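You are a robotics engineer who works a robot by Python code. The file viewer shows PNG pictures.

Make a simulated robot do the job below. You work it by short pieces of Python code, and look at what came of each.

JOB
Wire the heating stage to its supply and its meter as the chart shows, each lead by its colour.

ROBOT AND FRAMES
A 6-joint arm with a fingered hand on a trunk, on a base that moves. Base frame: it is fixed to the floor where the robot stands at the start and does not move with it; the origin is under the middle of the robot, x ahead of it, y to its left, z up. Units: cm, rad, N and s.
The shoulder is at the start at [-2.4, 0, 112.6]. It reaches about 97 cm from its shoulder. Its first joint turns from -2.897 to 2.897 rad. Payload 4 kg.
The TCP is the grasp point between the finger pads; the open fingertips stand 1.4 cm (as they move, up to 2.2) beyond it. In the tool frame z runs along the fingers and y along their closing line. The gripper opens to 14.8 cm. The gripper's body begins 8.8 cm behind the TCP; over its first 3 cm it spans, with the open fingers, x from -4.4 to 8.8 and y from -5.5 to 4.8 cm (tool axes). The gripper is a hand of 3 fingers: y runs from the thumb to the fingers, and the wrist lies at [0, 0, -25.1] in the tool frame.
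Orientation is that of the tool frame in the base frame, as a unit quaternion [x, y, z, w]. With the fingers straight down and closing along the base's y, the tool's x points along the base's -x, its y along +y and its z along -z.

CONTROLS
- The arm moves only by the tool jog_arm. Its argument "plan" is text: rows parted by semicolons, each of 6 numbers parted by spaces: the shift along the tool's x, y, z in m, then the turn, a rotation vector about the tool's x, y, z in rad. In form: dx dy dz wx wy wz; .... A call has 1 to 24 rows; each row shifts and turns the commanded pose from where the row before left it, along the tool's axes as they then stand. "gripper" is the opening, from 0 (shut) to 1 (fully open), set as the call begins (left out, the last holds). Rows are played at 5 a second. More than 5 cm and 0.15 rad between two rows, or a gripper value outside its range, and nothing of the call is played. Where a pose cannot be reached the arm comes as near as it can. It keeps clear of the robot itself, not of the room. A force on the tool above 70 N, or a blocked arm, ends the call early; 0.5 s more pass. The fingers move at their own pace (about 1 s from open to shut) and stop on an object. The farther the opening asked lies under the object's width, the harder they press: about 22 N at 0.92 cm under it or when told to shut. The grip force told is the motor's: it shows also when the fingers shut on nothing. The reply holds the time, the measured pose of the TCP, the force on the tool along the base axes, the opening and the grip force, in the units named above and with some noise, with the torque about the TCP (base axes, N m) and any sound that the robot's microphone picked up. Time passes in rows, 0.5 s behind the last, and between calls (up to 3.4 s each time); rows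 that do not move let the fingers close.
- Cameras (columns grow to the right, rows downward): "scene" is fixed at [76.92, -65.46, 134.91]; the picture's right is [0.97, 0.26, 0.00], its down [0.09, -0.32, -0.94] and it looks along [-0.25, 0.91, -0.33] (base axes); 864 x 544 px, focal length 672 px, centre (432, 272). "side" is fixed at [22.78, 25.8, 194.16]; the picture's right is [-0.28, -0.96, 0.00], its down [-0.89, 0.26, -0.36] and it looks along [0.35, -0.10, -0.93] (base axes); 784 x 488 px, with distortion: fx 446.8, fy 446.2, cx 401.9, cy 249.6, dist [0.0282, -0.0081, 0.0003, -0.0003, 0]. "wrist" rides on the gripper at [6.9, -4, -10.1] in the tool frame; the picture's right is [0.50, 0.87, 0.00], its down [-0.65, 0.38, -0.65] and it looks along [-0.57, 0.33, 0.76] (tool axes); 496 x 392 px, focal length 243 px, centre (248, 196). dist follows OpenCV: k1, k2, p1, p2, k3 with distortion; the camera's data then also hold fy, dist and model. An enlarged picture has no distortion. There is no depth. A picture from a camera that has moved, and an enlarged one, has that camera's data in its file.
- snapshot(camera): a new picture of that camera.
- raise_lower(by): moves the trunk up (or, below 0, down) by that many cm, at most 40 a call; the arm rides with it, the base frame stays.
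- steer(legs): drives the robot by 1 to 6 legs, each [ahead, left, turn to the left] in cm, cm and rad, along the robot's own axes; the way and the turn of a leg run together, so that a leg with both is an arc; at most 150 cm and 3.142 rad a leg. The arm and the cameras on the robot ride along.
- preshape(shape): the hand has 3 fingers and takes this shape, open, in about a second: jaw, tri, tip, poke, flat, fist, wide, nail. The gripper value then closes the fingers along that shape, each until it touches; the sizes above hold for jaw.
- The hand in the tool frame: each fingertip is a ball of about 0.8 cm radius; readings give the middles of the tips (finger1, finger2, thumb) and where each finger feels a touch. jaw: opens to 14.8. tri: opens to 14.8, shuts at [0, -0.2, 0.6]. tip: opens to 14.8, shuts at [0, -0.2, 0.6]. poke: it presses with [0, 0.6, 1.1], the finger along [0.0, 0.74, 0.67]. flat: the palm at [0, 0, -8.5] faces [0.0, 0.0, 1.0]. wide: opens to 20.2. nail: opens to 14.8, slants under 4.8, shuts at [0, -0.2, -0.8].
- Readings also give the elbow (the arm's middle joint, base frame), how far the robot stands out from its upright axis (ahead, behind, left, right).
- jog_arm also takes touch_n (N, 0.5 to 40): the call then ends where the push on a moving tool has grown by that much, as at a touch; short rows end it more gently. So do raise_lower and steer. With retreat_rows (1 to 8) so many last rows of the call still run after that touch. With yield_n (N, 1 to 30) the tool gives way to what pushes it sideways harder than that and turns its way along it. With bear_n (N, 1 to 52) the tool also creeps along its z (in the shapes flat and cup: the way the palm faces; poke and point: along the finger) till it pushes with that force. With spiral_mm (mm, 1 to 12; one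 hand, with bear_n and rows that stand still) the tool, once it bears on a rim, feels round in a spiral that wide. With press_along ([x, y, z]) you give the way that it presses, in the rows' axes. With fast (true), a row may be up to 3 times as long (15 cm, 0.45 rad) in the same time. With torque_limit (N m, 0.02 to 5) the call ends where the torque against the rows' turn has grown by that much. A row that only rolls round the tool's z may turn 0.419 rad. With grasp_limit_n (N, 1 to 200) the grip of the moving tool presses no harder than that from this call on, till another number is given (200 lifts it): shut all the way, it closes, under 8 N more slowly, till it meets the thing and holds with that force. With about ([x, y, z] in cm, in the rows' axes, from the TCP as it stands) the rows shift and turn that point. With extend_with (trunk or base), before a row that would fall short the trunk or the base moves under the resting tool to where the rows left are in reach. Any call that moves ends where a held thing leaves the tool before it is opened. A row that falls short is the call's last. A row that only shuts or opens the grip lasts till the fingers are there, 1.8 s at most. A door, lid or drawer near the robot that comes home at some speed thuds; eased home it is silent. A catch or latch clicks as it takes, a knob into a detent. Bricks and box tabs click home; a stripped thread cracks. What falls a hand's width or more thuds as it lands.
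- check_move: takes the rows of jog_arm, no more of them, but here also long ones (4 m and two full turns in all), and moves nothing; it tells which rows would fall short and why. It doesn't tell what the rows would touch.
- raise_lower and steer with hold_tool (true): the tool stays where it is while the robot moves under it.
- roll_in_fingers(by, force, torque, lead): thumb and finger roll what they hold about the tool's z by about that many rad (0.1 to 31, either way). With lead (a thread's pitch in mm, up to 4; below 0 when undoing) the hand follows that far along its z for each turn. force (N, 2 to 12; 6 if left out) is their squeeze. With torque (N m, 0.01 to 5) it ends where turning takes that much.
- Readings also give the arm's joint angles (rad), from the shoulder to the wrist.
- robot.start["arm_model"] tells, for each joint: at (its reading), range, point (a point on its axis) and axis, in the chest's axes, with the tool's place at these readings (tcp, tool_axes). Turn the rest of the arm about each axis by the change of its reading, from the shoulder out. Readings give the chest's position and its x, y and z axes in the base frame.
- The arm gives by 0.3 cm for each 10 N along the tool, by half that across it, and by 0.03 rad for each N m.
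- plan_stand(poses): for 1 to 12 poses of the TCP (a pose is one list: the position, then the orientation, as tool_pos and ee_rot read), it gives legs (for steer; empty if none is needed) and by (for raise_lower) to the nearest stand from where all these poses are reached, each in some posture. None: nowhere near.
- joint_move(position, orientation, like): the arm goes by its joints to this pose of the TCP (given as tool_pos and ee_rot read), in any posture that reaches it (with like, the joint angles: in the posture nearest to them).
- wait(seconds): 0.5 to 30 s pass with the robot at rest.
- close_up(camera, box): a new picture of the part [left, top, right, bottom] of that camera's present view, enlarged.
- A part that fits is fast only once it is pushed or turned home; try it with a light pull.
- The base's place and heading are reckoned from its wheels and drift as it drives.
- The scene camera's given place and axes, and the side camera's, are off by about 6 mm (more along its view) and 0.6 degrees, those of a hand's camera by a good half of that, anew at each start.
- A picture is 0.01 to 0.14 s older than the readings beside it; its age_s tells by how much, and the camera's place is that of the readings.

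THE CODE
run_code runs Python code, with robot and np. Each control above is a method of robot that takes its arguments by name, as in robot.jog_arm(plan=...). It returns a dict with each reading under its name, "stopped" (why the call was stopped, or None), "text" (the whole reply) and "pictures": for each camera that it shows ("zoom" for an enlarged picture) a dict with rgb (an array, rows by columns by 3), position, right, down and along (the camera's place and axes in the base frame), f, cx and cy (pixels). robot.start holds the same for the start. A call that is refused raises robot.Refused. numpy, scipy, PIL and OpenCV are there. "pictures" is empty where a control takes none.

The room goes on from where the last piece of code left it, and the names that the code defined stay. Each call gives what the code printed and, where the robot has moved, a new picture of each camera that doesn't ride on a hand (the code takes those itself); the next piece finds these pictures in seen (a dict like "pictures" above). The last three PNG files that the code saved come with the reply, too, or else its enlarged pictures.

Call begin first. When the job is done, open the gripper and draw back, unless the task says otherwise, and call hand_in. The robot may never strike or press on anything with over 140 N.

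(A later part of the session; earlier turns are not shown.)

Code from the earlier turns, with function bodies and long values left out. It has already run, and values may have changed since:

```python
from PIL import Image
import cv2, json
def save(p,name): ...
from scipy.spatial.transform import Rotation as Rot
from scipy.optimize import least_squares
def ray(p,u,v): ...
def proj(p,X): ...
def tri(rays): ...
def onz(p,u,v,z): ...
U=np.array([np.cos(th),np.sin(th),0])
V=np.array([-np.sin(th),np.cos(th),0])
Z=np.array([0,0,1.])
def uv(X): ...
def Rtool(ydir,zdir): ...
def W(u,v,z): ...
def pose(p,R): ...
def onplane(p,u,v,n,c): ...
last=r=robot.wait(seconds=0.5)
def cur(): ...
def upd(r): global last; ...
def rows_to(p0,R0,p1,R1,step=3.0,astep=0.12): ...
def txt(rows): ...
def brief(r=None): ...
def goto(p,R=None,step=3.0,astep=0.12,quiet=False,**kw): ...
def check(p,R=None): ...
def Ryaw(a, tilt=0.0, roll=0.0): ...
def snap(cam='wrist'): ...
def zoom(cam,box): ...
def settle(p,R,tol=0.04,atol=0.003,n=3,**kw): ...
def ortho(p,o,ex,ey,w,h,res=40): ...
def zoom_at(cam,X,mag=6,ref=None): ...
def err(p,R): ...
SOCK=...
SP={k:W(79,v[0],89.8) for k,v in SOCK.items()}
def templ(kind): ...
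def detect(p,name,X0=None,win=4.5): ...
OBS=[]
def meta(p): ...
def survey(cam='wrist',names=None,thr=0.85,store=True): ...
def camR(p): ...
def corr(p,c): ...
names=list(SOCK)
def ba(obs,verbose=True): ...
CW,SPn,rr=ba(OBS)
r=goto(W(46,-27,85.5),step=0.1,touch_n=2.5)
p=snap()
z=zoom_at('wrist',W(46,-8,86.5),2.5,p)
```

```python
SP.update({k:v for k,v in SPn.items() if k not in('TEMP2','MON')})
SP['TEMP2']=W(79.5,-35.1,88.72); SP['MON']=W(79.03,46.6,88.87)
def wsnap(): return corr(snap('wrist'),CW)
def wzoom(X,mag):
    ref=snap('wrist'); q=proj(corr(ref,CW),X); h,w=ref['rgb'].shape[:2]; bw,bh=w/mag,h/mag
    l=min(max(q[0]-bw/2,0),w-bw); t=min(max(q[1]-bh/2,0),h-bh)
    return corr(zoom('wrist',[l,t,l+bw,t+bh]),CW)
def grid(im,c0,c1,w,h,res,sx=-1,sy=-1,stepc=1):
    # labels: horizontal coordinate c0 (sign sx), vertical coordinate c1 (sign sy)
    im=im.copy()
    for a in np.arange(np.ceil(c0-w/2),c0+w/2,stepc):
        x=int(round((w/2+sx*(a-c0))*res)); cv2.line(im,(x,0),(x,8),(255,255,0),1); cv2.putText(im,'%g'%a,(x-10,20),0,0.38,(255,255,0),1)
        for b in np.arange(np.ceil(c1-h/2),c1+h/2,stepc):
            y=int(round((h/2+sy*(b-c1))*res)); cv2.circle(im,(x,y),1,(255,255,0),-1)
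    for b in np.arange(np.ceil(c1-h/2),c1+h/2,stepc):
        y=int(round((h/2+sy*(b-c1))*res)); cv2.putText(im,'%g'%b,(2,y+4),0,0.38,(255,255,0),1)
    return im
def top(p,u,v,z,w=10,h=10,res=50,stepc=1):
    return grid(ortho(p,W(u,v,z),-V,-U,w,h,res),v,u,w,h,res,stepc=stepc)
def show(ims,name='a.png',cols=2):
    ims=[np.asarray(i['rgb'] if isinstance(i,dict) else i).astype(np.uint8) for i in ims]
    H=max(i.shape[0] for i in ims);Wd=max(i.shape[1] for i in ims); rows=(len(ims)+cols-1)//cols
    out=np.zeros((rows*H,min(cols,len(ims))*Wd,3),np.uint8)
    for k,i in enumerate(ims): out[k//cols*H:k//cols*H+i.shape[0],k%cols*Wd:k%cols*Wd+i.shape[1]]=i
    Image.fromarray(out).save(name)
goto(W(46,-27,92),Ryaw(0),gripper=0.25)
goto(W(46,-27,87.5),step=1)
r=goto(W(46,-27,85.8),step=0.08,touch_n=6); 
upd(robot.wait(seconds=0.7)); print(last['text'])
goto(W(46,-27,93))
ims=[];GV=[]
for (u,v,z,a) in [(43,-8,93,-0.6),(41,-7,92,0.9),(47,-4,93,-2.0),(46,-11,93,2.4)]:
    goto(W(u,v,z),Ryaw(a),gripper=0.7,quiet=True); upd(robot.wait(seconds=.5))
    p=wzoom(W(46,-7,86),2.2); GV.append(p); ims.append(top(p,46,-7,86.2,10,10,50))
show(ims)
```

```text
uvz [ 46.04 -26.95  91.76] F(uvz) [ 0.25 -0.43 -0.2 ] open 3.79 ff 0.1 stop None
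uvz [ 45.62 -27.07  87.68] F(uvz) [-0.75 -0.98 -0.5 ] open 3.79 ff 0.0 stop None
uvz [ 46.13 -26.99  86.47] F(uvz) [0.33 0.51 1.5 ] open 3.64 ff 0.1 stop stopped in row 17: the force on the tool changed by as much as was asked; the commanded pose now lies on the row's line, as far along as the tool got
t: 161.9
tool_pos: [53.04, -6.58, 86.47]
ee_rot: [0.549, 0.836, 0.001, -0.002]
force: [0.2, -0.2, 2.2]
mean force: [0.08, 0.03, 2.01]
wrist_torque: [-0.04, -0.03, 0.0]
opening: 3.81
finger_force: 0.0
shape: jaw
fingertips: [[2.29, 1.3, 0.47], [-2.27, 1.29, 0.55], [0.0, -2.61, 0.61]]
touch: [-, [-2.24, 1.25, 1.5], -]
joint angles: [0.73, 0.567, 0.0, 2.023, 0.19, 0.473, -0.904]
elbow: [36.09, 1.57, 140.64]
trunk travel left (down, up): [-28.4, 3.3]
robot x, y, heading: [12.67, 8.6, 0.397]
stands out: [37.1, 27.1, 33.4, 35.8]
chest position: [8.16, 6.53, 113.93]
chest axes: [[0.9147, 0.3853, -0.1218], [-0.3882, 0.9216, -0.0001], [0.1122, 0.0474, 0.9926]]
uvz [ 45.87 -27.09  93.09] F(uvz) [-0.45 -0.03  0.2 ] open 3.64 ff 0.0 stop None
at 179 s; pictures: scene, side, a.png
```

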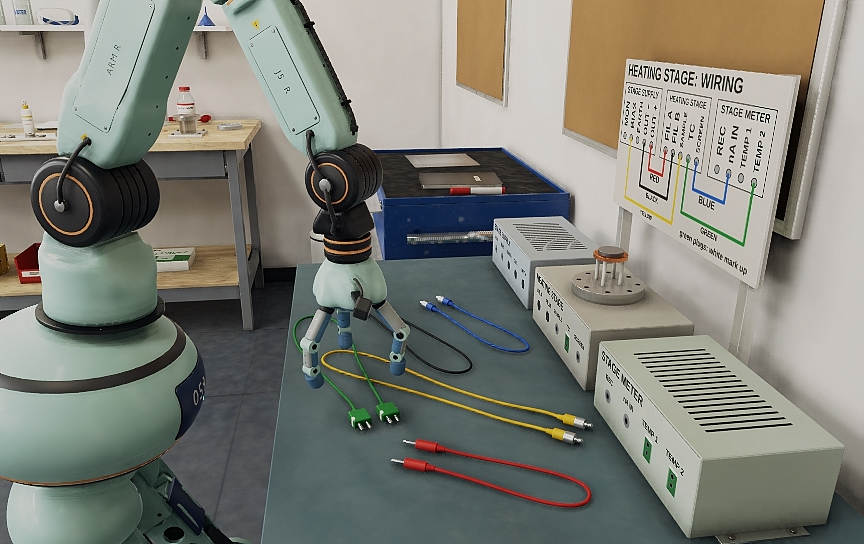

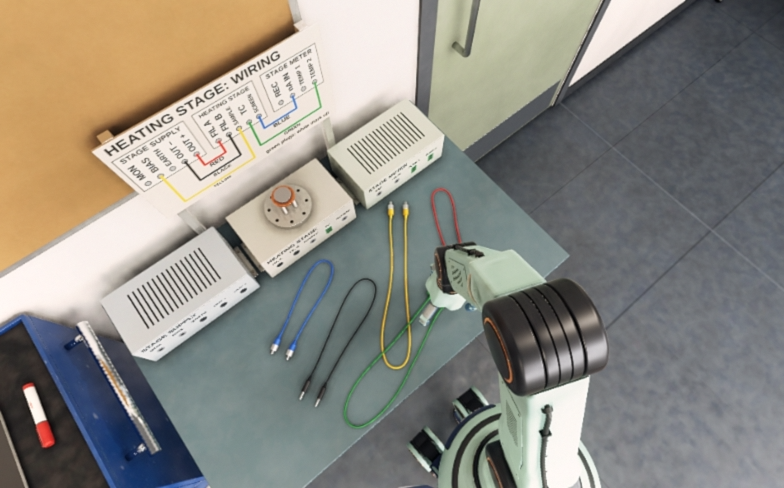

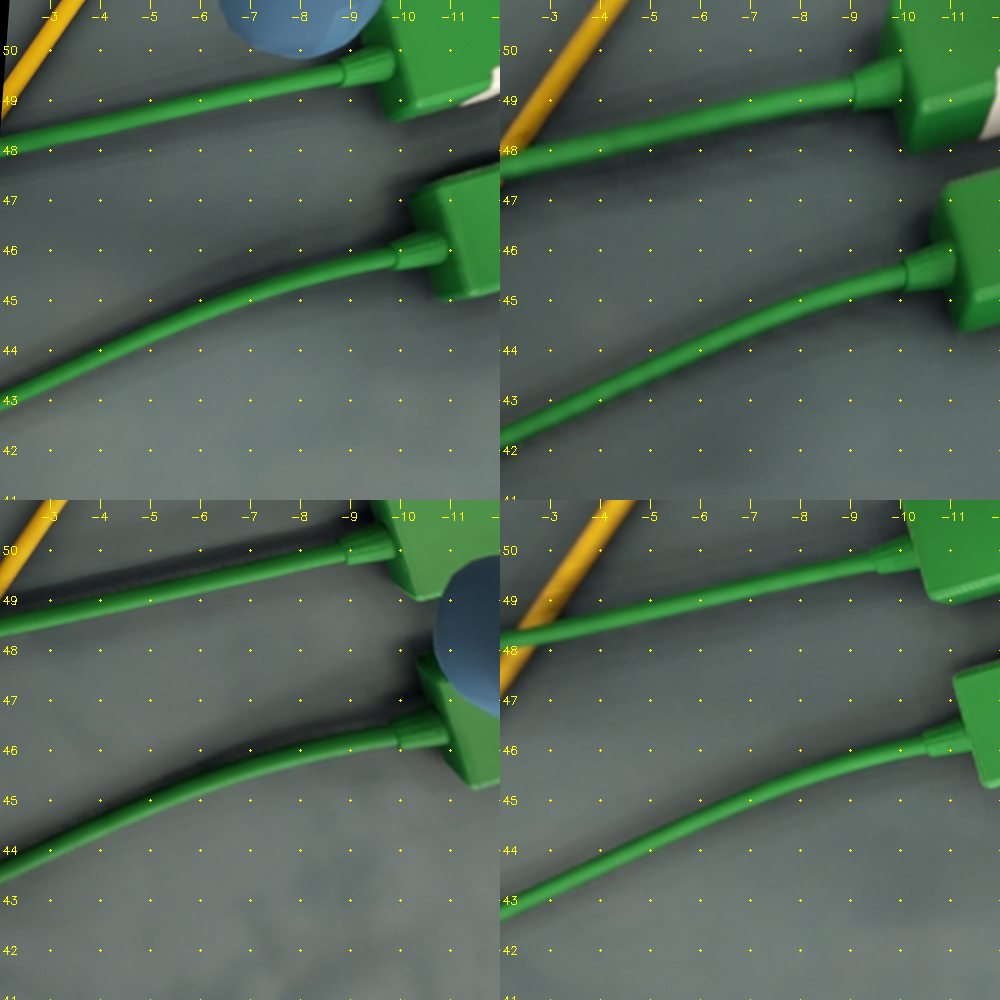

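```python
ZT=85.0
ims=[];GV=[]
for (u,v,z,a) in [(48,-15,93,2.4),(45,-12,93,0.9),(46,-10,93,-0.6),(50,-11,93,-2.0)]:
    goto(W(u,v,z),Ryaw(a),gripper=0.9,quiet=True); upd(robot.wait(seconds=.5))
    p=wzoom(W(48.5,-12.3,86),2.2); GV.append(p); ims.append(top(p,48.5,-12.3,86.2,8,8,64))
show(ims)
```

```text
at 191 s; pictures: scene, side, a.png
```

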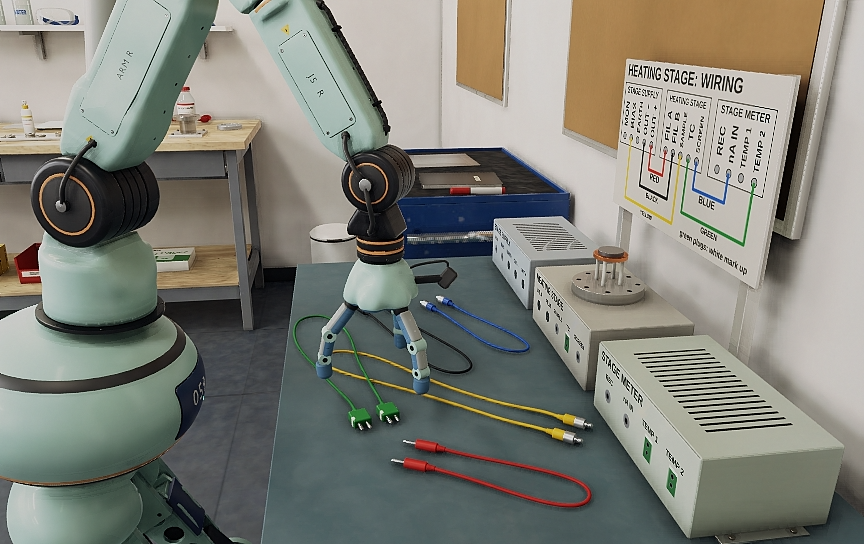

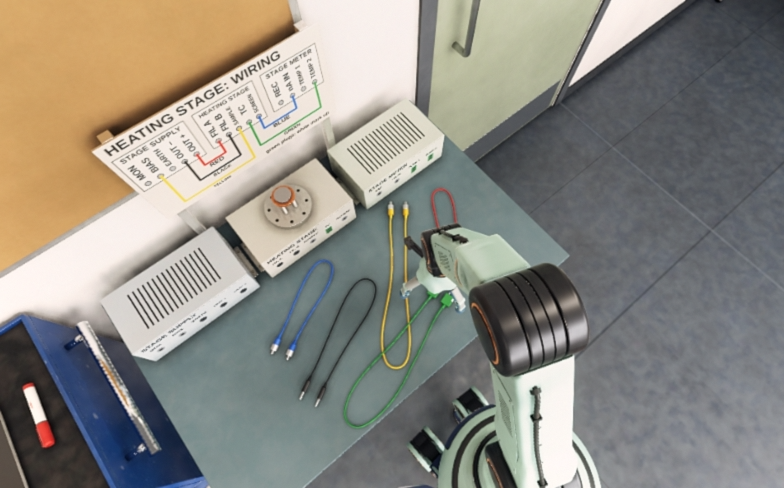

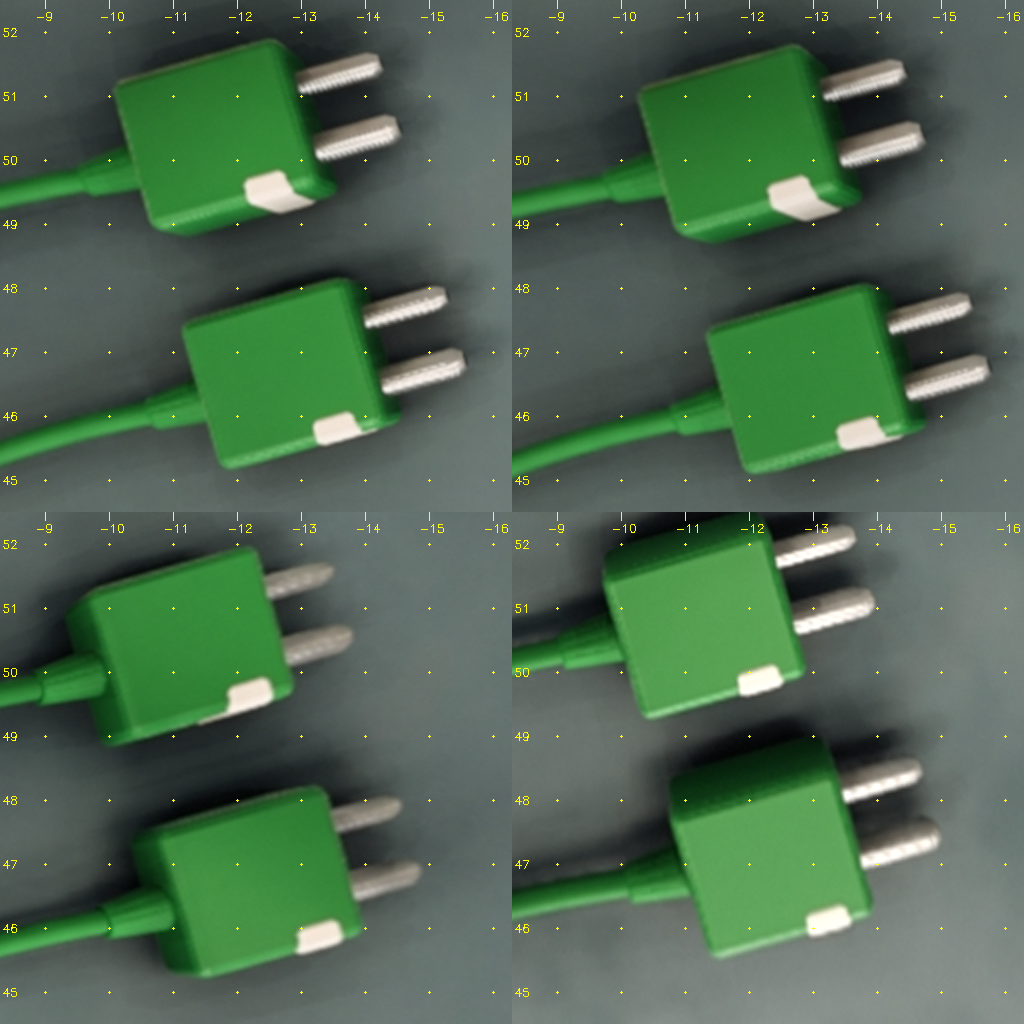

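```python
def topxy(px,py,u,v,z,w,h,res): return W(u+h/2-py/res, v+w/2-px/res, z)
def uncorr(p,c):
    M2=camR(p); M=M2@Rot.from_rotvec(c[3:6]).as_matrix().T; q=meta(p); q['right'],q['down'],q['along']=M.T; q['position']=p['position']-M@c[:3]; return q
feat={'gAk':[(398,127),(922,135),(352,637),(874,600)],'gAn':[(380,66),(904,71),(333,572),(855,536)],'gBk':[(464,361),(988,367),(420,872),(939,833)],'gBn':[(446,297),(970,303),(401,806),(921,770)]}
FP={}
for k,l in feat.items():
    rays=[]
    for i,(x,y) in enumerate(l):
        X=topxy(x%512,y%512,48.5,-12.3,86.2,8,8,64); px=proj(GV[i],X); rays.append(ray(GV[i],*px))
        OBS.append(dict(cam='wrist',name=k,p=uncorr(GV[i],CW),px=px,sc=1,base=tuple(last['robot x, y, heading'])))
    X,e=tri(rays); FP[k]=X; print(k,uv(X),e)
SP.update(FP); names=list(SP)
CW2,SPn,rr=ba(OBS)
print(rr.reshape(-1,2)[-16:].T)
goto(W(45,-28,104),Ryaw(0),gripper=0.5)
print(survey('scene',names=list(SOCK),thr=0.7)); print(survey('side',names=list(SOCK),thr=0.7))
zs=zoom_at('scene',W(48.5,-12.3,86),6); zd=zoom_at('side',W(48.5,-12.3,86),6)
show([top(zs,48.5,-12.3,86.2,10,10,50),top(zd,48.5,-12.3,86.2,10,10,50)])
```

```text
gAk [ 50.71 -14.31  85.28] [0.06, 0.13, 0.12, 0.12]
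gAn [ 51.76 -14.01  85.26] [0.07, 0.12, 0.13, 0.12]
gBk [ 46.85 -15.41  85.3 ] [0.06, 0.12, 0.12, 0.14]
gBn [ 47.92 -15.1   85.3 ] [0.06, 0.13, 0.12, 0.14]
cam [-0.31 -0.12  0.35] [ 0.63 -0.25 -0.39] sd [0.03 0.08 0.07] [0.17 0.13 0.1 ] rms 0.05740426179969635 max 0.19839644413373897
TEMP2 [ 79.48 -35.09  88.69] 1
TEMP1 [ 79.46 -29.1   88.72] 3
nA [ 79.53 -23.18  88.67] 4
REC [ 79.6  -17.14  88.61] 2
SCREEN [79.51 -5.65 88.62] 7
TC [79.48 -0.65 88.57] 7
SAMPLE [79.43  4.39 88.6 ] 3
FILB [79.44  9.4  88.61] 6
FILA [79.38 14.38 88.64] 7
OUT+ [79.2  24.86 88.79] 4
OUT- [79.13 30.25 88.84] 3
EARTH [79.11 35.71 88.83] 3
BIAS [79.05 41.12 88.82] 2
MON [79.09 46.56 88.9 ] 1
gAk [ 50.73 -14.28  85.25] 4
gAn [ 51.78 -13.96  85.21] 4
gBk [ 46.87 -15.38  85.24] 4
gBn [ 47.94 -15.08  85.27] 4
[[ 0.01 -0.05 -0.01  0.11 -0.02 -0.02 -0.04  0.1   0.01 -0.05 -0.01  0.13  0.   -0.05 -0.03  0.14]
 [-0.04  0.14 -0.13  0.03 -0.03  0.15 -0.15  0.02 -0.05  0.14 -0.14  0.03 -0.04  0.14 -0.11  0.03]]
uvz [ 44.95 -28.07 103.88] F(uvz) [0.38 0.38 0.1 ] open 7.35 ff 0.1 stop None
[]
[('TEMP2', [-35.19, 88.46], 0.96), ('TEMP1', [-29.13, 88.5], 0.95), ('nA', [-23.17, 88.36], 0.98), ('REC', [-17.19, 88.14], 0.97), ('SCREEN', [-5.56, 88.3], 0.97), ('TC', [-0.52, 88.28], 0.97), ('SAMPLE', [4.53, 88.42], 0.97), ('FILB', [9.57, 88.4], 0.96), ('FILA', [14.61, 88.49], 0.97), ('OUT+', [25.14, 88.82], 0.97), ('OUT-', [30.64, 88.98], 0.97), ('EARTH', [36.16, 88.96], 0.97), ('BIAS', [41.67, 89.05], 0.97), ('MON', [47.18, 89.06], 0.97)]
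at 194 s; pictures: scene, side, a.png
```

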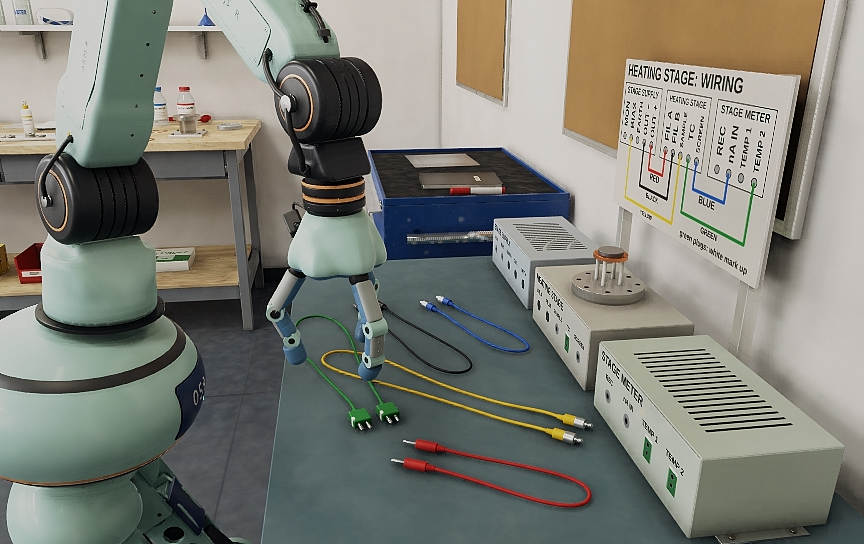

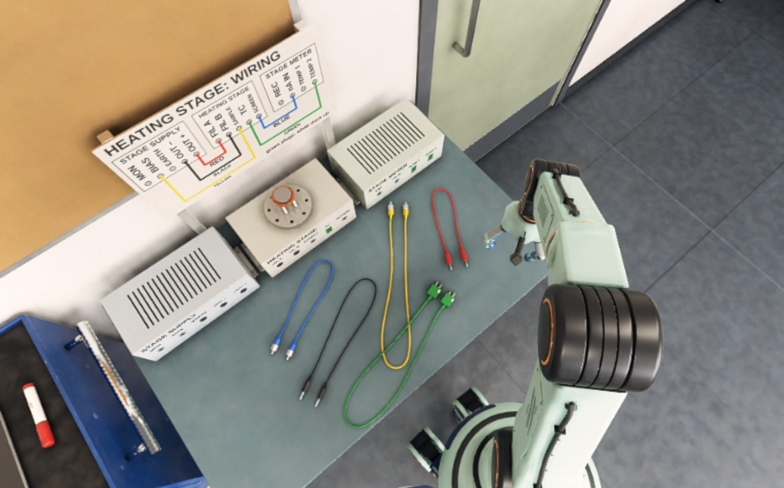

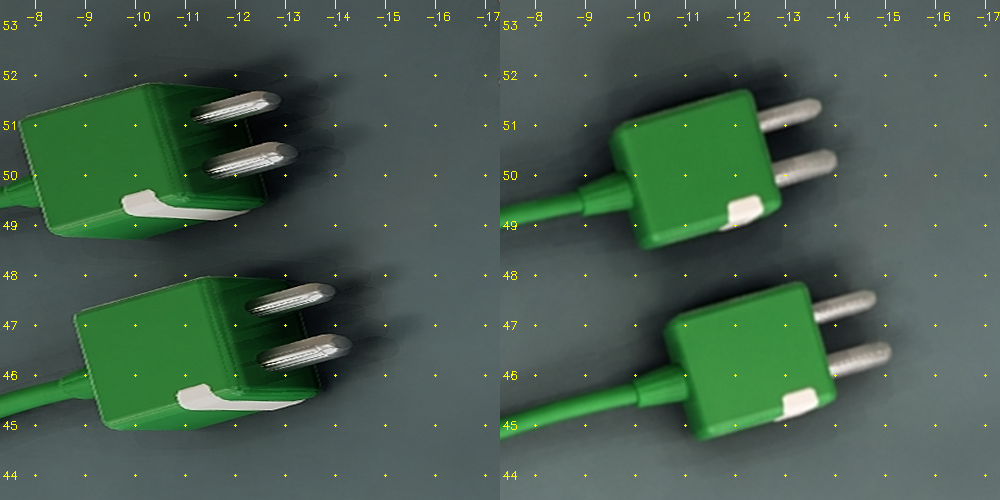

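```python
def ba2(obs):
    def res(x):
        C={'wrist':x[:6],'side':x[6:12],'scene':x[12:18]}; P=x[18:].reshape(-1,3); out=[]
        for o in obs:
            q=corr(o['p'],C[o['cam']]); X=P[names.index(o['name'])]
            d=(X-q['position'])@q['along']
            out+=list((proj(q,X)-o['px'])*d/q['f']/0.05)
        out+=list(x[:3]/0.3)+list(x[3:6]/0.006)+list(x[6:9]/0.7)+list(x[9:12]/0.012)+list(x[12:15]/0.7)+list(x[15:18]/0.012)
        out+=list(((P-np.array([SP[k] for k in names]))/3).ravel())
        out+=[(P[names.index(k)][2]-85.6)/0.05 for k in FP]
        return np.array(out)
    x0=np.r_[np.zeros(18),np.array([SP[k] for k in names]).ravel()]
    s=least_squares(res,x0,loss='soft_l1')
    rr=res(s.x)[:2*len(obs)]*0.05
    for i,c in enumerate(['wrist','side','scene']):
        m=np.repeat([o['cam']==c for o in obs],2)
        print(c,s.x[6*i:6*i+3],s.x[6*i+3:6*i+6]*100,'rms',rr[m].std() if m.any() else None)
    return s.x[:6],s.x[6:12],s.x[12:18],dict(zip(names,s.x[18:].reshape(-1,3)))
for k,a,b in [('gAk',(297,153),(837,160)),('gAn',(280,100),(821,106)),('gBk',(350,346),(891,352)),('gBn',(335,293),(876,298))]:
    OBS.append(dict(cam='scene',name=k,p=meta(zs),px=proj(zs,topxy(*a,48.5,-12.3,86.2,10,10,50))))
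    OBS.append(dict(cam='side',name=k,p=meta(zd),px=proj(zd,topxy(b[0]-500,b[1],48.5,-12.3,86.2,10,10,50))))
# scene sockets: search from the early estimate
for k in SOCK:
    X0=W(79,SOCK[k][0],89.8); z=zoom_at('scene',X0,6); X,sc,im=detect(z,k,X0,win=6)
    if sc>0.75: OBS.append(dict(cam='scene',name=k,p=meta(z),px=proj(z,X)))
    print(k,round(sc,2),end='; ')
print()
CW,CD,CS,SPn=ba2(OBS); SP.update(SPn)
for k in names: print(k,uv(SP[k]))
CC={'wrist':CW,'side':CD,'scene':CS}
def csnap(cam): return corr(snap(cam),CC[cam])
def czoom(cam,X,mag):
    ref=snap(cam); q=proj(corr(ref,CC[cam]),X); h,w=ref['rgb'].shape[:2]; bw,bh=w/mag,h/mag
    l=min(max(q[0]-bw/2,0),w-bw); t=min(max(q[1]-bh/2,0),h-bh)
    return corr(zoom(cam,[l,t,l+bw,t+bh]),CC[cam])
goto(W(50,-42,118),Ryaw(np.pi))
ims=[]
def profile():
    p,R=cur(); c=p+R@np.array([0,-2.5,-3.5]); z=czoom('scene',c,2.6)
    return grid(ortho(z,c,-R[:,1],R[:,2],11,12,36),2.5,-3.5,11,12,36,sx=1,sy=1)
for sh,g in [('jaw',0.14),('jaw',0.25),('tip',0.14),('nail',0.14),('nail',0.3),('poke',None)]:
    upd(robot.preshape(shape=sh))
    if g: upd(robot.jog_arm(plan='0 0 0 0 0 0;0 0 0 0 0 0',gripper=g))
    print(sh,last['opening'],last['fingertips']); ims.append(profile())
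show(ims,cols=3)
```

```text
TEMP2 0.91; TEMP1 0.91; nA 0.94; REC 0.94; SCREEN 0.93; TC 0.81; SAMPLE 0.91; FILB 0.91; FILA 0.91; OUT+ 0.9; OUT- 0.9; EARTH 0.9; BIAS 0.88; MON 0.91; 
wrist [-0.32  0.08  0.17] [ 0.78 -0.2  -0.37] rms 0.06047520009216009
side [-0.63  0.81  0.52] [ 0.96  0.49 -0.02] rms 0.015630275344727808
scene [ 1.43  0.14 -1.27] [-0.75 -0.88  0.68] rms 0.012284035164023162
TEMP2 [ 79.66 -35.22  88.76]
TEMP1 [ 79.64 -29.19  88.77]
nA [ 79.59 -23.2   88.83]
REC [ 79.58 -17.16  88.82]
SCREEN [79.51 -5.64 88.84]
TC [79.48 -0.64 88.8 ]
SAMPLE [79.42  4.39 88.85]
FILB [79.42  9.39 88.86]
FILA [79.37 14.38 88.88]
OUT+ [79.27 24.85 88.96]
OUT- [79.23 30.3  89.  ]
EARTH [79.18 35.76 89.02]
BIAS [79.12 41.19 89.06]
MON [79.09 46.63 89.11]
gAk [ 50.73 -14.31  85.57]
gAn [ 51.78 -14.    85.57]
gBk [ 46.87 -15.39  85.59]
gBn [ 47.94 -15.09  85.59]
uvz [ 48.42 -37.27 113.33] F(uvz) [ 0.3  -0.56  0.6 ] open 7.35 ff 0.1 stop None
jaw 2.06 [[1.56, 0.94, 0.6], [-1.53, 0.97, 0.68], [-0.05, -1.83, 0.56]]
jaw 3.55 [[2.29, 1.37, 0.58], [-2.36, 1.23, 0.59], [0.01, -2.7, 0.6]]
tip 2.06 [[1.38, 0.84, 0.53], [-1.37, 0.84, 0.45], [0.06, -1.8, 0.51]]
nail 2.06 [[1.38, 0.86, -0.89], [-1.45, 0.79, -0.85], [-0.02, -1.88, -0.82]]
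nail 4.23 [[2.61, 1.53, -0.75], [-2.63, 1.47, -0.81], [-0.08, -3.07, -0.77]]
poke 0.01 [[1.58, 0.9, -3.07], [-1.49, 0.88, -3.11], [0.05, 0.35, 0.52]]
at 219 s; pictures: scene, side, a.png
```

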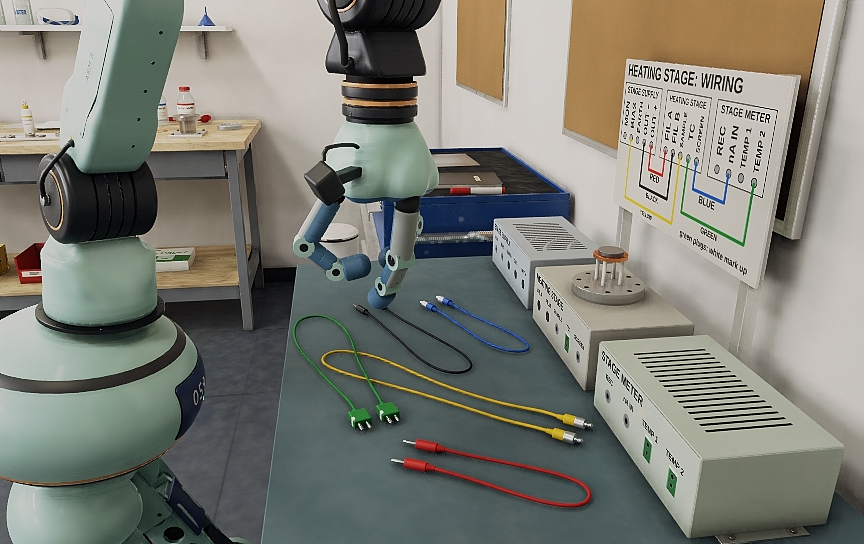

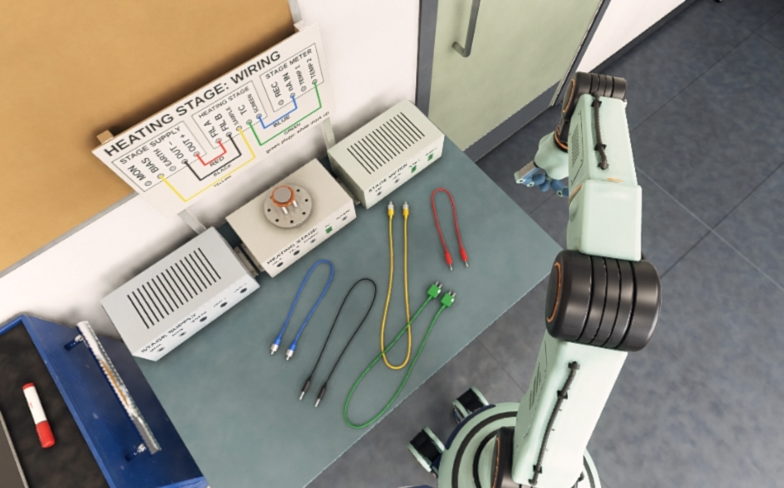

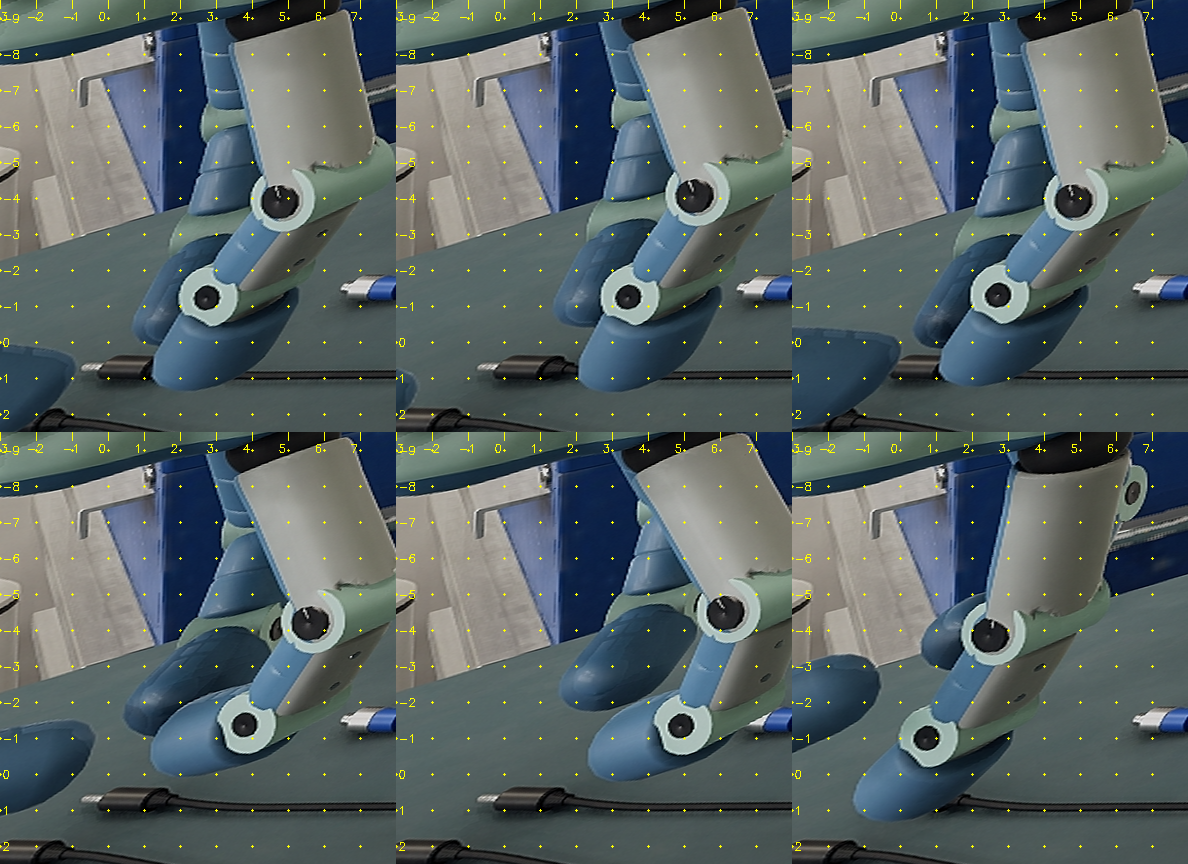

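```python
print(last['text'])
p,R=cur(); print(uv(p),[uv(R[:,i]) for i in range(3)])
```

```text
t: 218.7
tool_pos: [59.18, -15.13, 113.35]
ee_rot: [-0.45, 0.893, 0.002, -0.007]
force: [0.4, 0.3, -0.2]
wrist_torque: [0.03, -0.02, 0.03]
opening: 0.01
finger_force: 0.0
shape: poke
fingertips: [[1.58, 0.9, -3.07], [-1.49, 0.88, -3.11], [0.05, 0.35, 0.52]]
joint angles: [0.88, 0.37, 0.0, 1.435, 0.087, 1.271, -3.009]
elbow: [30.01, 1.36, 145.47]
trunk travel left (down, up): [-28.4, 3.3]
robot x, y, heading: [12.67, 8.6, 0.397]
stands out: [39.6, 27.1, 33.4, 49.5]
chest position: [8.17, 6.53, 113.93]
chest axes: [[0.9147, 0.3853, -0.1219], [-0.3882, 0.9216, 0.0], [0.1123, 0.0473, 0.9925]]
[ 48.39 -37.27 113.35] [array([-0.86, -0.5 ,  0.01]), array([-0.5 ,  0.86,  0.01]), array([-0.01,  0.  , -1.  ])]
at 219 s; pictures: none, as the robot has not moved
```

```python
def yaw_now():
    p,R=cur(); q=last['joint angles']; est=-q[0]-q[6]
    # twist of the tool about the vertical
    zt=R[:,2]; ax=np.cross(zt,-Z); s=np.linalg.norm(ax)
    R2=(Rot.from_rotvec(ax/s*np.arctan2(s,-zt[2])).as_matrix() if s>1e-6 else np.eye(3))@R
    a=np.arctan2(R2[:,1]@V,R2[:,1]@U)
    return a+2*np.pi*np.round((est-a)/2/np.pi)
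_goto=goto
def goto(p,R=None,quiet=False,**kw):
    r=_goto(p,R,quiet=quiet,**kw)
    e=np.linalg.norm(cur()[0]-p)
    if e>0.6 and not r['stopped']: print('SHORT by',round(e,2),r['joint angles'])
    return r
def gyaw(p,a,tilt=0.,roll=0.,**kw):
    a0=yaw_now(); p0=cur()[0]; n=int(np.ceil(abs(a-a0)/2.5))
    for i in range(1,n):
        r=goto(p0+(p-p0)*i/n,Ryaw(a0+(a-a0)*i/n),**kw)
        if r['stopped']: return r
    return goto(p,Ryaw(a,tilt,roll),**kw)
upd(robot.preshape(shape='jaw'))
gyaw(W(50,-42,122),0.0,gripper=0.2)
ims=[]
for sh,g in [('jaw',0.14),('jaw',0.25),('tip',0.14),('nail',0.14),('nail',0.3),('poke',None)]:
    upd(robot.preshape(shape=sh))
    if g: upd(robot.jog_arm(plan='0 0 0 0 0 0;0 0 0 0 0 0',gripper=g))
    print(sh,last['opening'],last['fingertips']); ims.append(profile())
show(ims,cols=3)
```

```text
uvz [ 50.01 -41.87 122.12] F(uvz) [ 0.17  0.91 -0.3 ] open 2.88 ff 0.1 stop None
jaw 1.93 [[1.46, 0.86, 0.59], [-1.51, 0.74, 0.58], [0.04, -1.8, 0.61]]
jaw 3.59 [[2.29, 1.34, 0.52], [-2.27, 1.25, 0.63], [-0.03, -2.6, 0.57]]
tip 2.22 [[1.57, 0.93, 0.56], [-1.51, 0.85, 0.46], [0.05, -1.83, 0.62]]
nail 2.03 [[1.45, 0.89, -0.93], [-1.45, 0.9, -0.79], [-0.01, -1.77, -0.74]]
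nail 4.23 [[2.63, 1.5, -0.77], [-2.51, 1.38, -0.97], [-0.03, -3.01, -0.77]]
poke 0.0 [[1.43, 0.87, -2.95], [-1.45, 0.84, -3.05], [-0.05, 0.15, 0.62]]
at 244 s; pictures: scene, side, a.png
```

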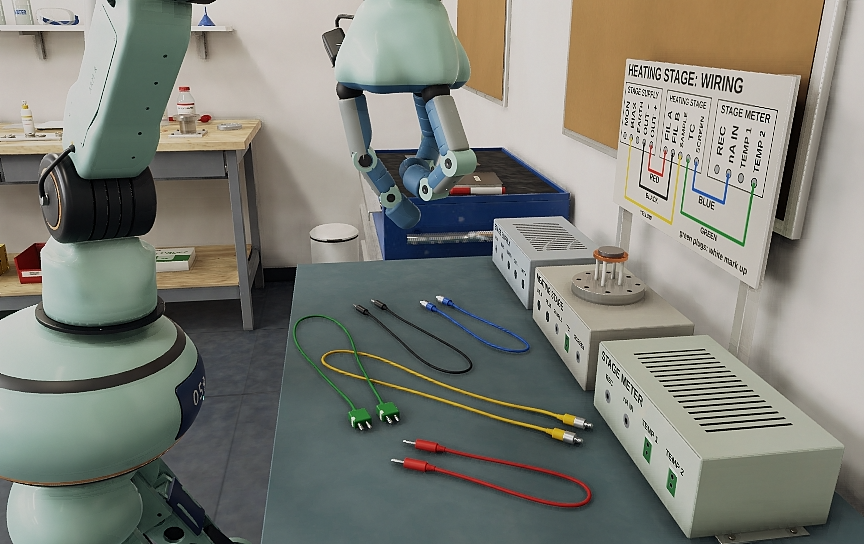

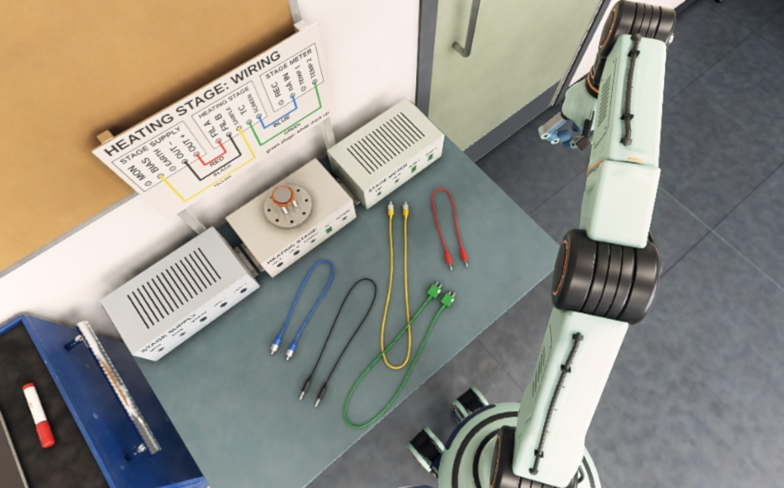

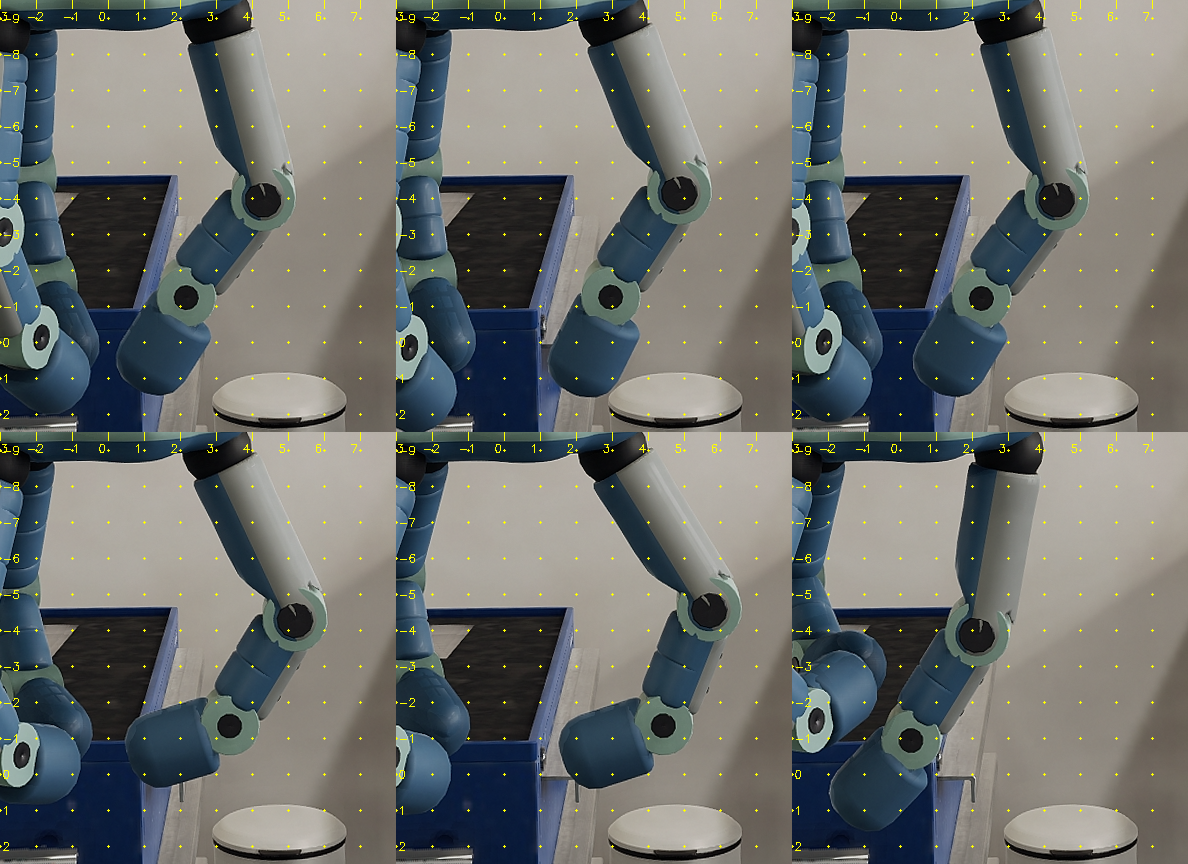

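```python
def bigmap(name='a.png',cam='side',z=85.3):
    p=csnap(cam); im=top(p,60,5,z,100,52,12,stepc=5); Image.fromarray(im).save(name)
gyaw(W(42,-40,112),0.0)
bigmap()
```

```text
uvz [ 41.86 -40.27 111.97] F(uvz) [ 0.1  -0.26  0.1 ] open 0.0 ff 0.0 stop None
at 245 s; pictures: scene, side, a.png
```

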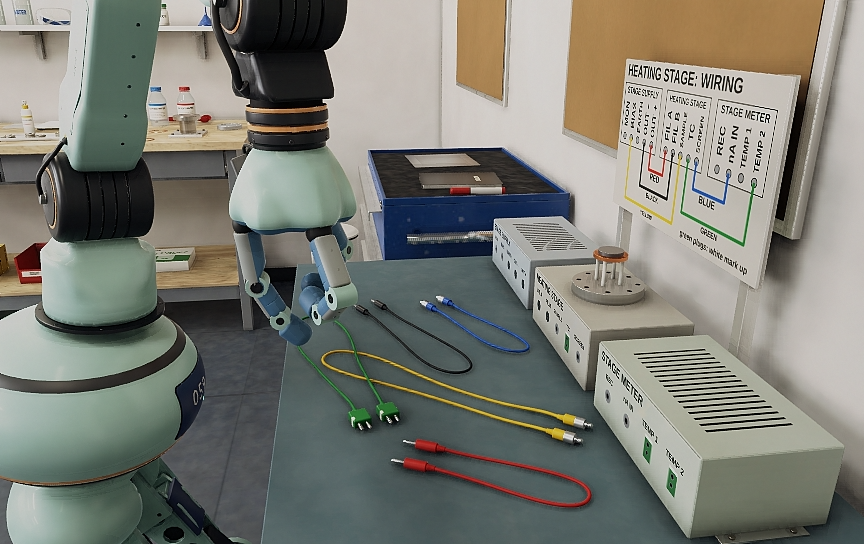

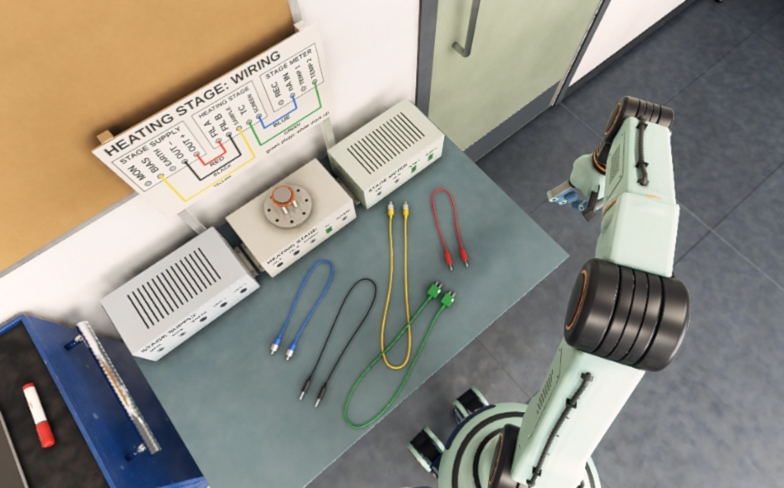

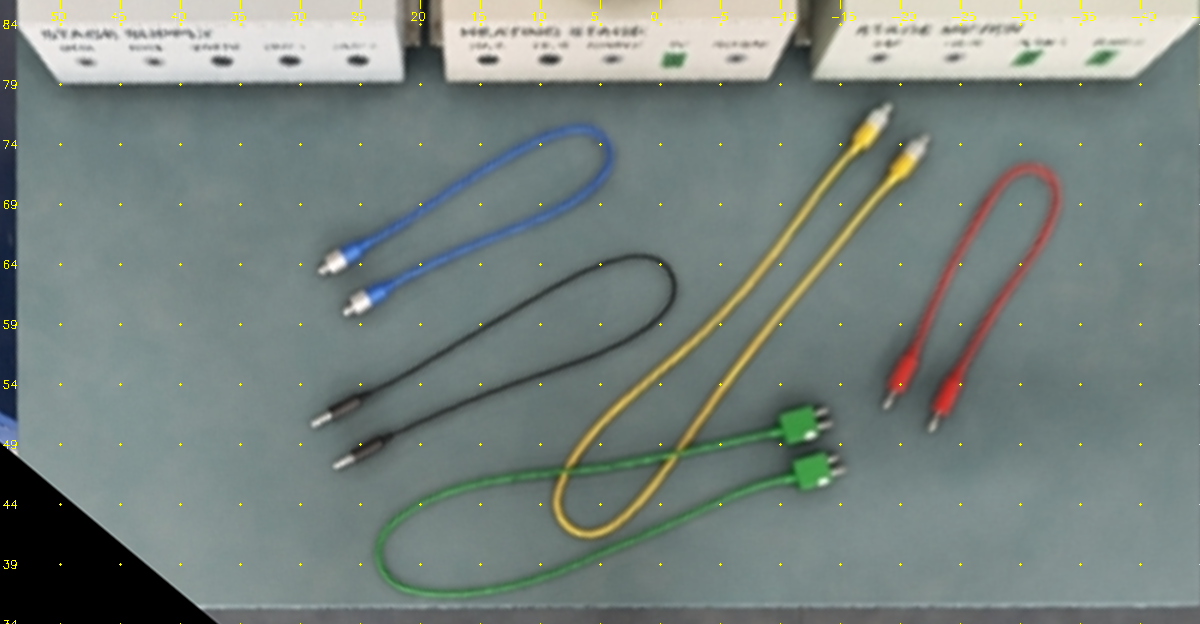

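```python
def tt(r=None):
    r=r or last
    keep=[l for l in r['text'].split('\n') if not l.startswith(('tool_pos','ee_rot','elbow','trunk','robot x','stands','chest','joints allow','shape','joint angles','t:'))]
    p,R=np.array(r['tool_pos']),Rot.from_quat(r['ee_rot']).as_matrix()
    print('uvz',uv(p),'F',uv(np.array(r.get('mean force',r['force']))),'|',' | '.join(k for k in keep if not k.startswith(('force','mean force'))))
def wrel(d,n=1,**kw):
    # shift by d (bench axes) in n rows
    p,R=cur(); row=np.r_[R.T@W(*d)/n/100,0,0,0]
    return upd(robot.jog_arm(plan=txt([row]*n),**kw))
gyaw(W(50.3,-11.7,92),0.0)
goto(W(50.3,-11.7,88.6),step=1)
goto(W(50.3,-11.7,87.0),step=0.1,touch_n=2.5); tt()
r=wrel((5.5,0,0),11,bear_n=2); tt()
wrel((0,0,4),4)
show([czoom('scene',W(52,-12,86),4),czoom('wrist',W(52,-12,86),1.5)])
```

```text
uvz [ 50.21 -11.38  91.71] F(uvz) [ 0.68 -0.18  0.5 ] open 0.0 ff 0.1 stop None
uvz [ 50.43 -11.71  88.98] F(uvz) [-0.08 -0.18  0.  ] open 0.0 ff 0.1 stop None
uvz [ 50.38 -11.86  87.86] F(uvz) [-0.54 -0.75  2.2 ] open 0.0 ff 0.1 stop stopped in row 15: the force on the tool changed by as much as was asked; the commanded pose now lies on the row's line, as far along as the tool got
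uvz [ 50.38 -11.86  87.86] F [-0.54 -0.75  2.2 ] | wrist_torque: [-0.01, 0.02, -0.01] | opening: 0.0 | finger_force: 0.1 | fingertips: [[1.64, 1.0, -3.13], [-1.73, 0.96, -3.22], [0.15, 0.09, 0.53]] | touch: [-, -, [-0.2, 0.17, 1.48]] | stopped in row 15: the force on the tool changed by as much as was asked; the commanded pose now lies on the row's line, as far along as the tool got
uvz [ 55.87 -11.7   87.61] F [-0.16  0.39 -0.7 ] | wrist_torque: [-0.01, 0.01, -0.01] | opening: 0.0 | finger_force: 0.1 | fingertips: [[1.64, 1.0, -3.13], [-1.73, 0.96, -3.22], [-0.06, 0.05, 0.6]]
at 257 s; pictures: scene, side, a.png
```

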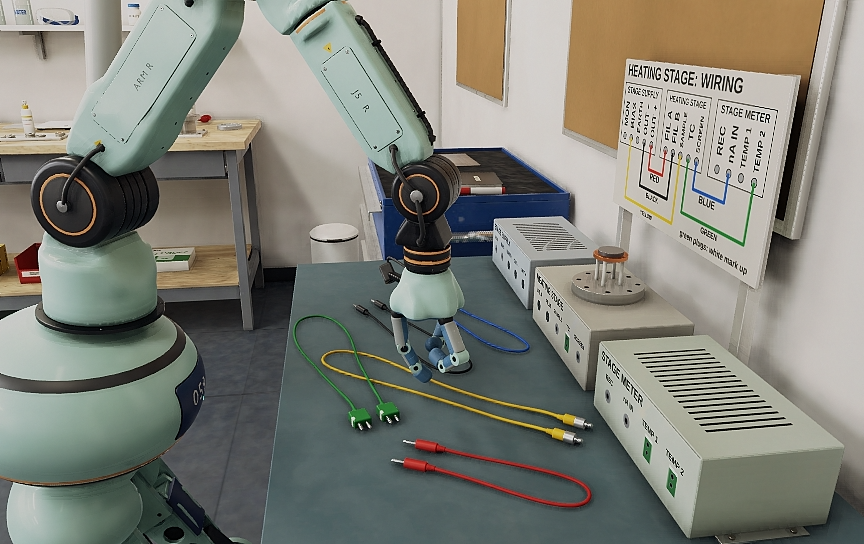

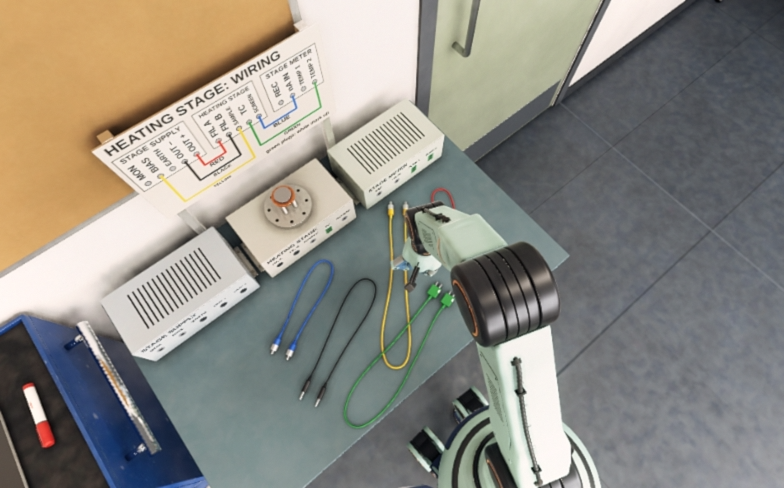

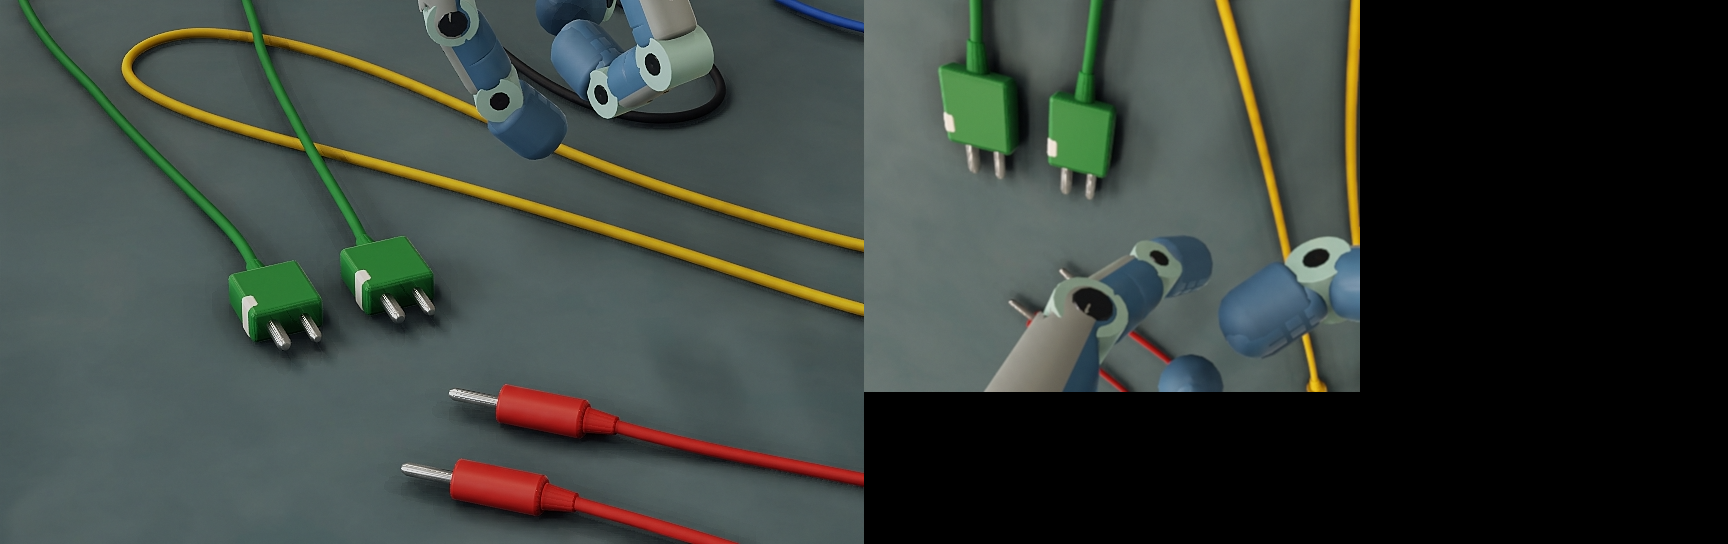

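```python
goto(W(50.3,-11.7,88.6),step=1)
goto(W(50.3,-11.7,87.0),step=0.1,touch_n=2.5); tt()
for i in range(3):
    r=wrel((0.5,0,0),4,bear_n=3,press_along=[0,0,1]); tt()
show([czoom('scene',W(52,-12,86),5),czoom('wrist',W(52,-12,86),1.5)])
```

```text
uvz [ 50.29 -11.65  88.46] F(uvz) [-1.09  1.01 -1.2 ] open 0.0 ff 0.0 stop None
uvz [ 50.24 -11.67  87.73] F(uvz) [-0.12  0.49  1.3 ] open 0.0 ff 0.1 stop stopped in row 9: the force on the tool changed by as much as was asked; the commanded pose now lies on the row's line, as far along as the tool got
uvz [ 50.24 -11.67  87.73] F [-0.12  0.49  1.3 ] | wrist_torque: [-0.02, 0.02, 0.01] | opening: 0.0 | finger_force: 0.1 | fingertips: [[1.64, 1.0, -3.13], [-1.73, 0.96, -3.22], [-0.06, 0.05, 0.6]] | touch: [-, -, [-0.32, 0.1, 1.56]] | stopped in row 9: the force on the tool changed by as much as was asked; the commanded pose now lies on the row's line, as far along as the tool got
uvz [ 50.69 -11.69  87.75] F [-0.91  0.17  2.5 ] | wrist_torque: [-0.06, 0.03, 0.03] | opening: 0.0 | finger_force: 0.1 | fingertips: [[1.64, 1.0, -3.13], [-1.73, 0.96, -3.22], [-0.06, 0.05, 0.6]] | touch: [-, -, [-0.21, 0.03, 1.5]]
uvz [ 51.15 -11.68  87.71] F [-0.72  0.09  3.2 ] | wrist_torque: [-0.02, -0.03, 0.0] | opening: 0.0 | finger_force: 0.1 | fingertips: [[1.64, 1.0, -3.13], [-1.73, 0.96, -3.22], [-0.06, 0.05, 0.6]] | touch: [-, -, [-0.11, 0.19, 1.55]]
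uvz [ 51.68 -11.79  87.79] F [-0.87  0.26  3.3 ] | wrist_torque: [-0.02, -0.01, 0.01] | opening: 0.0 | finger_force: 0.0 | fingertips: [[1.64, 1.0, -3.13], [-1.73, 0.96, -3.22], [-0.06, 0.05, 0.6]] | touch: [-, -, [-0.47, 0.04, 1.46]]
at 264 s; pictures: scene, side, a.png
```

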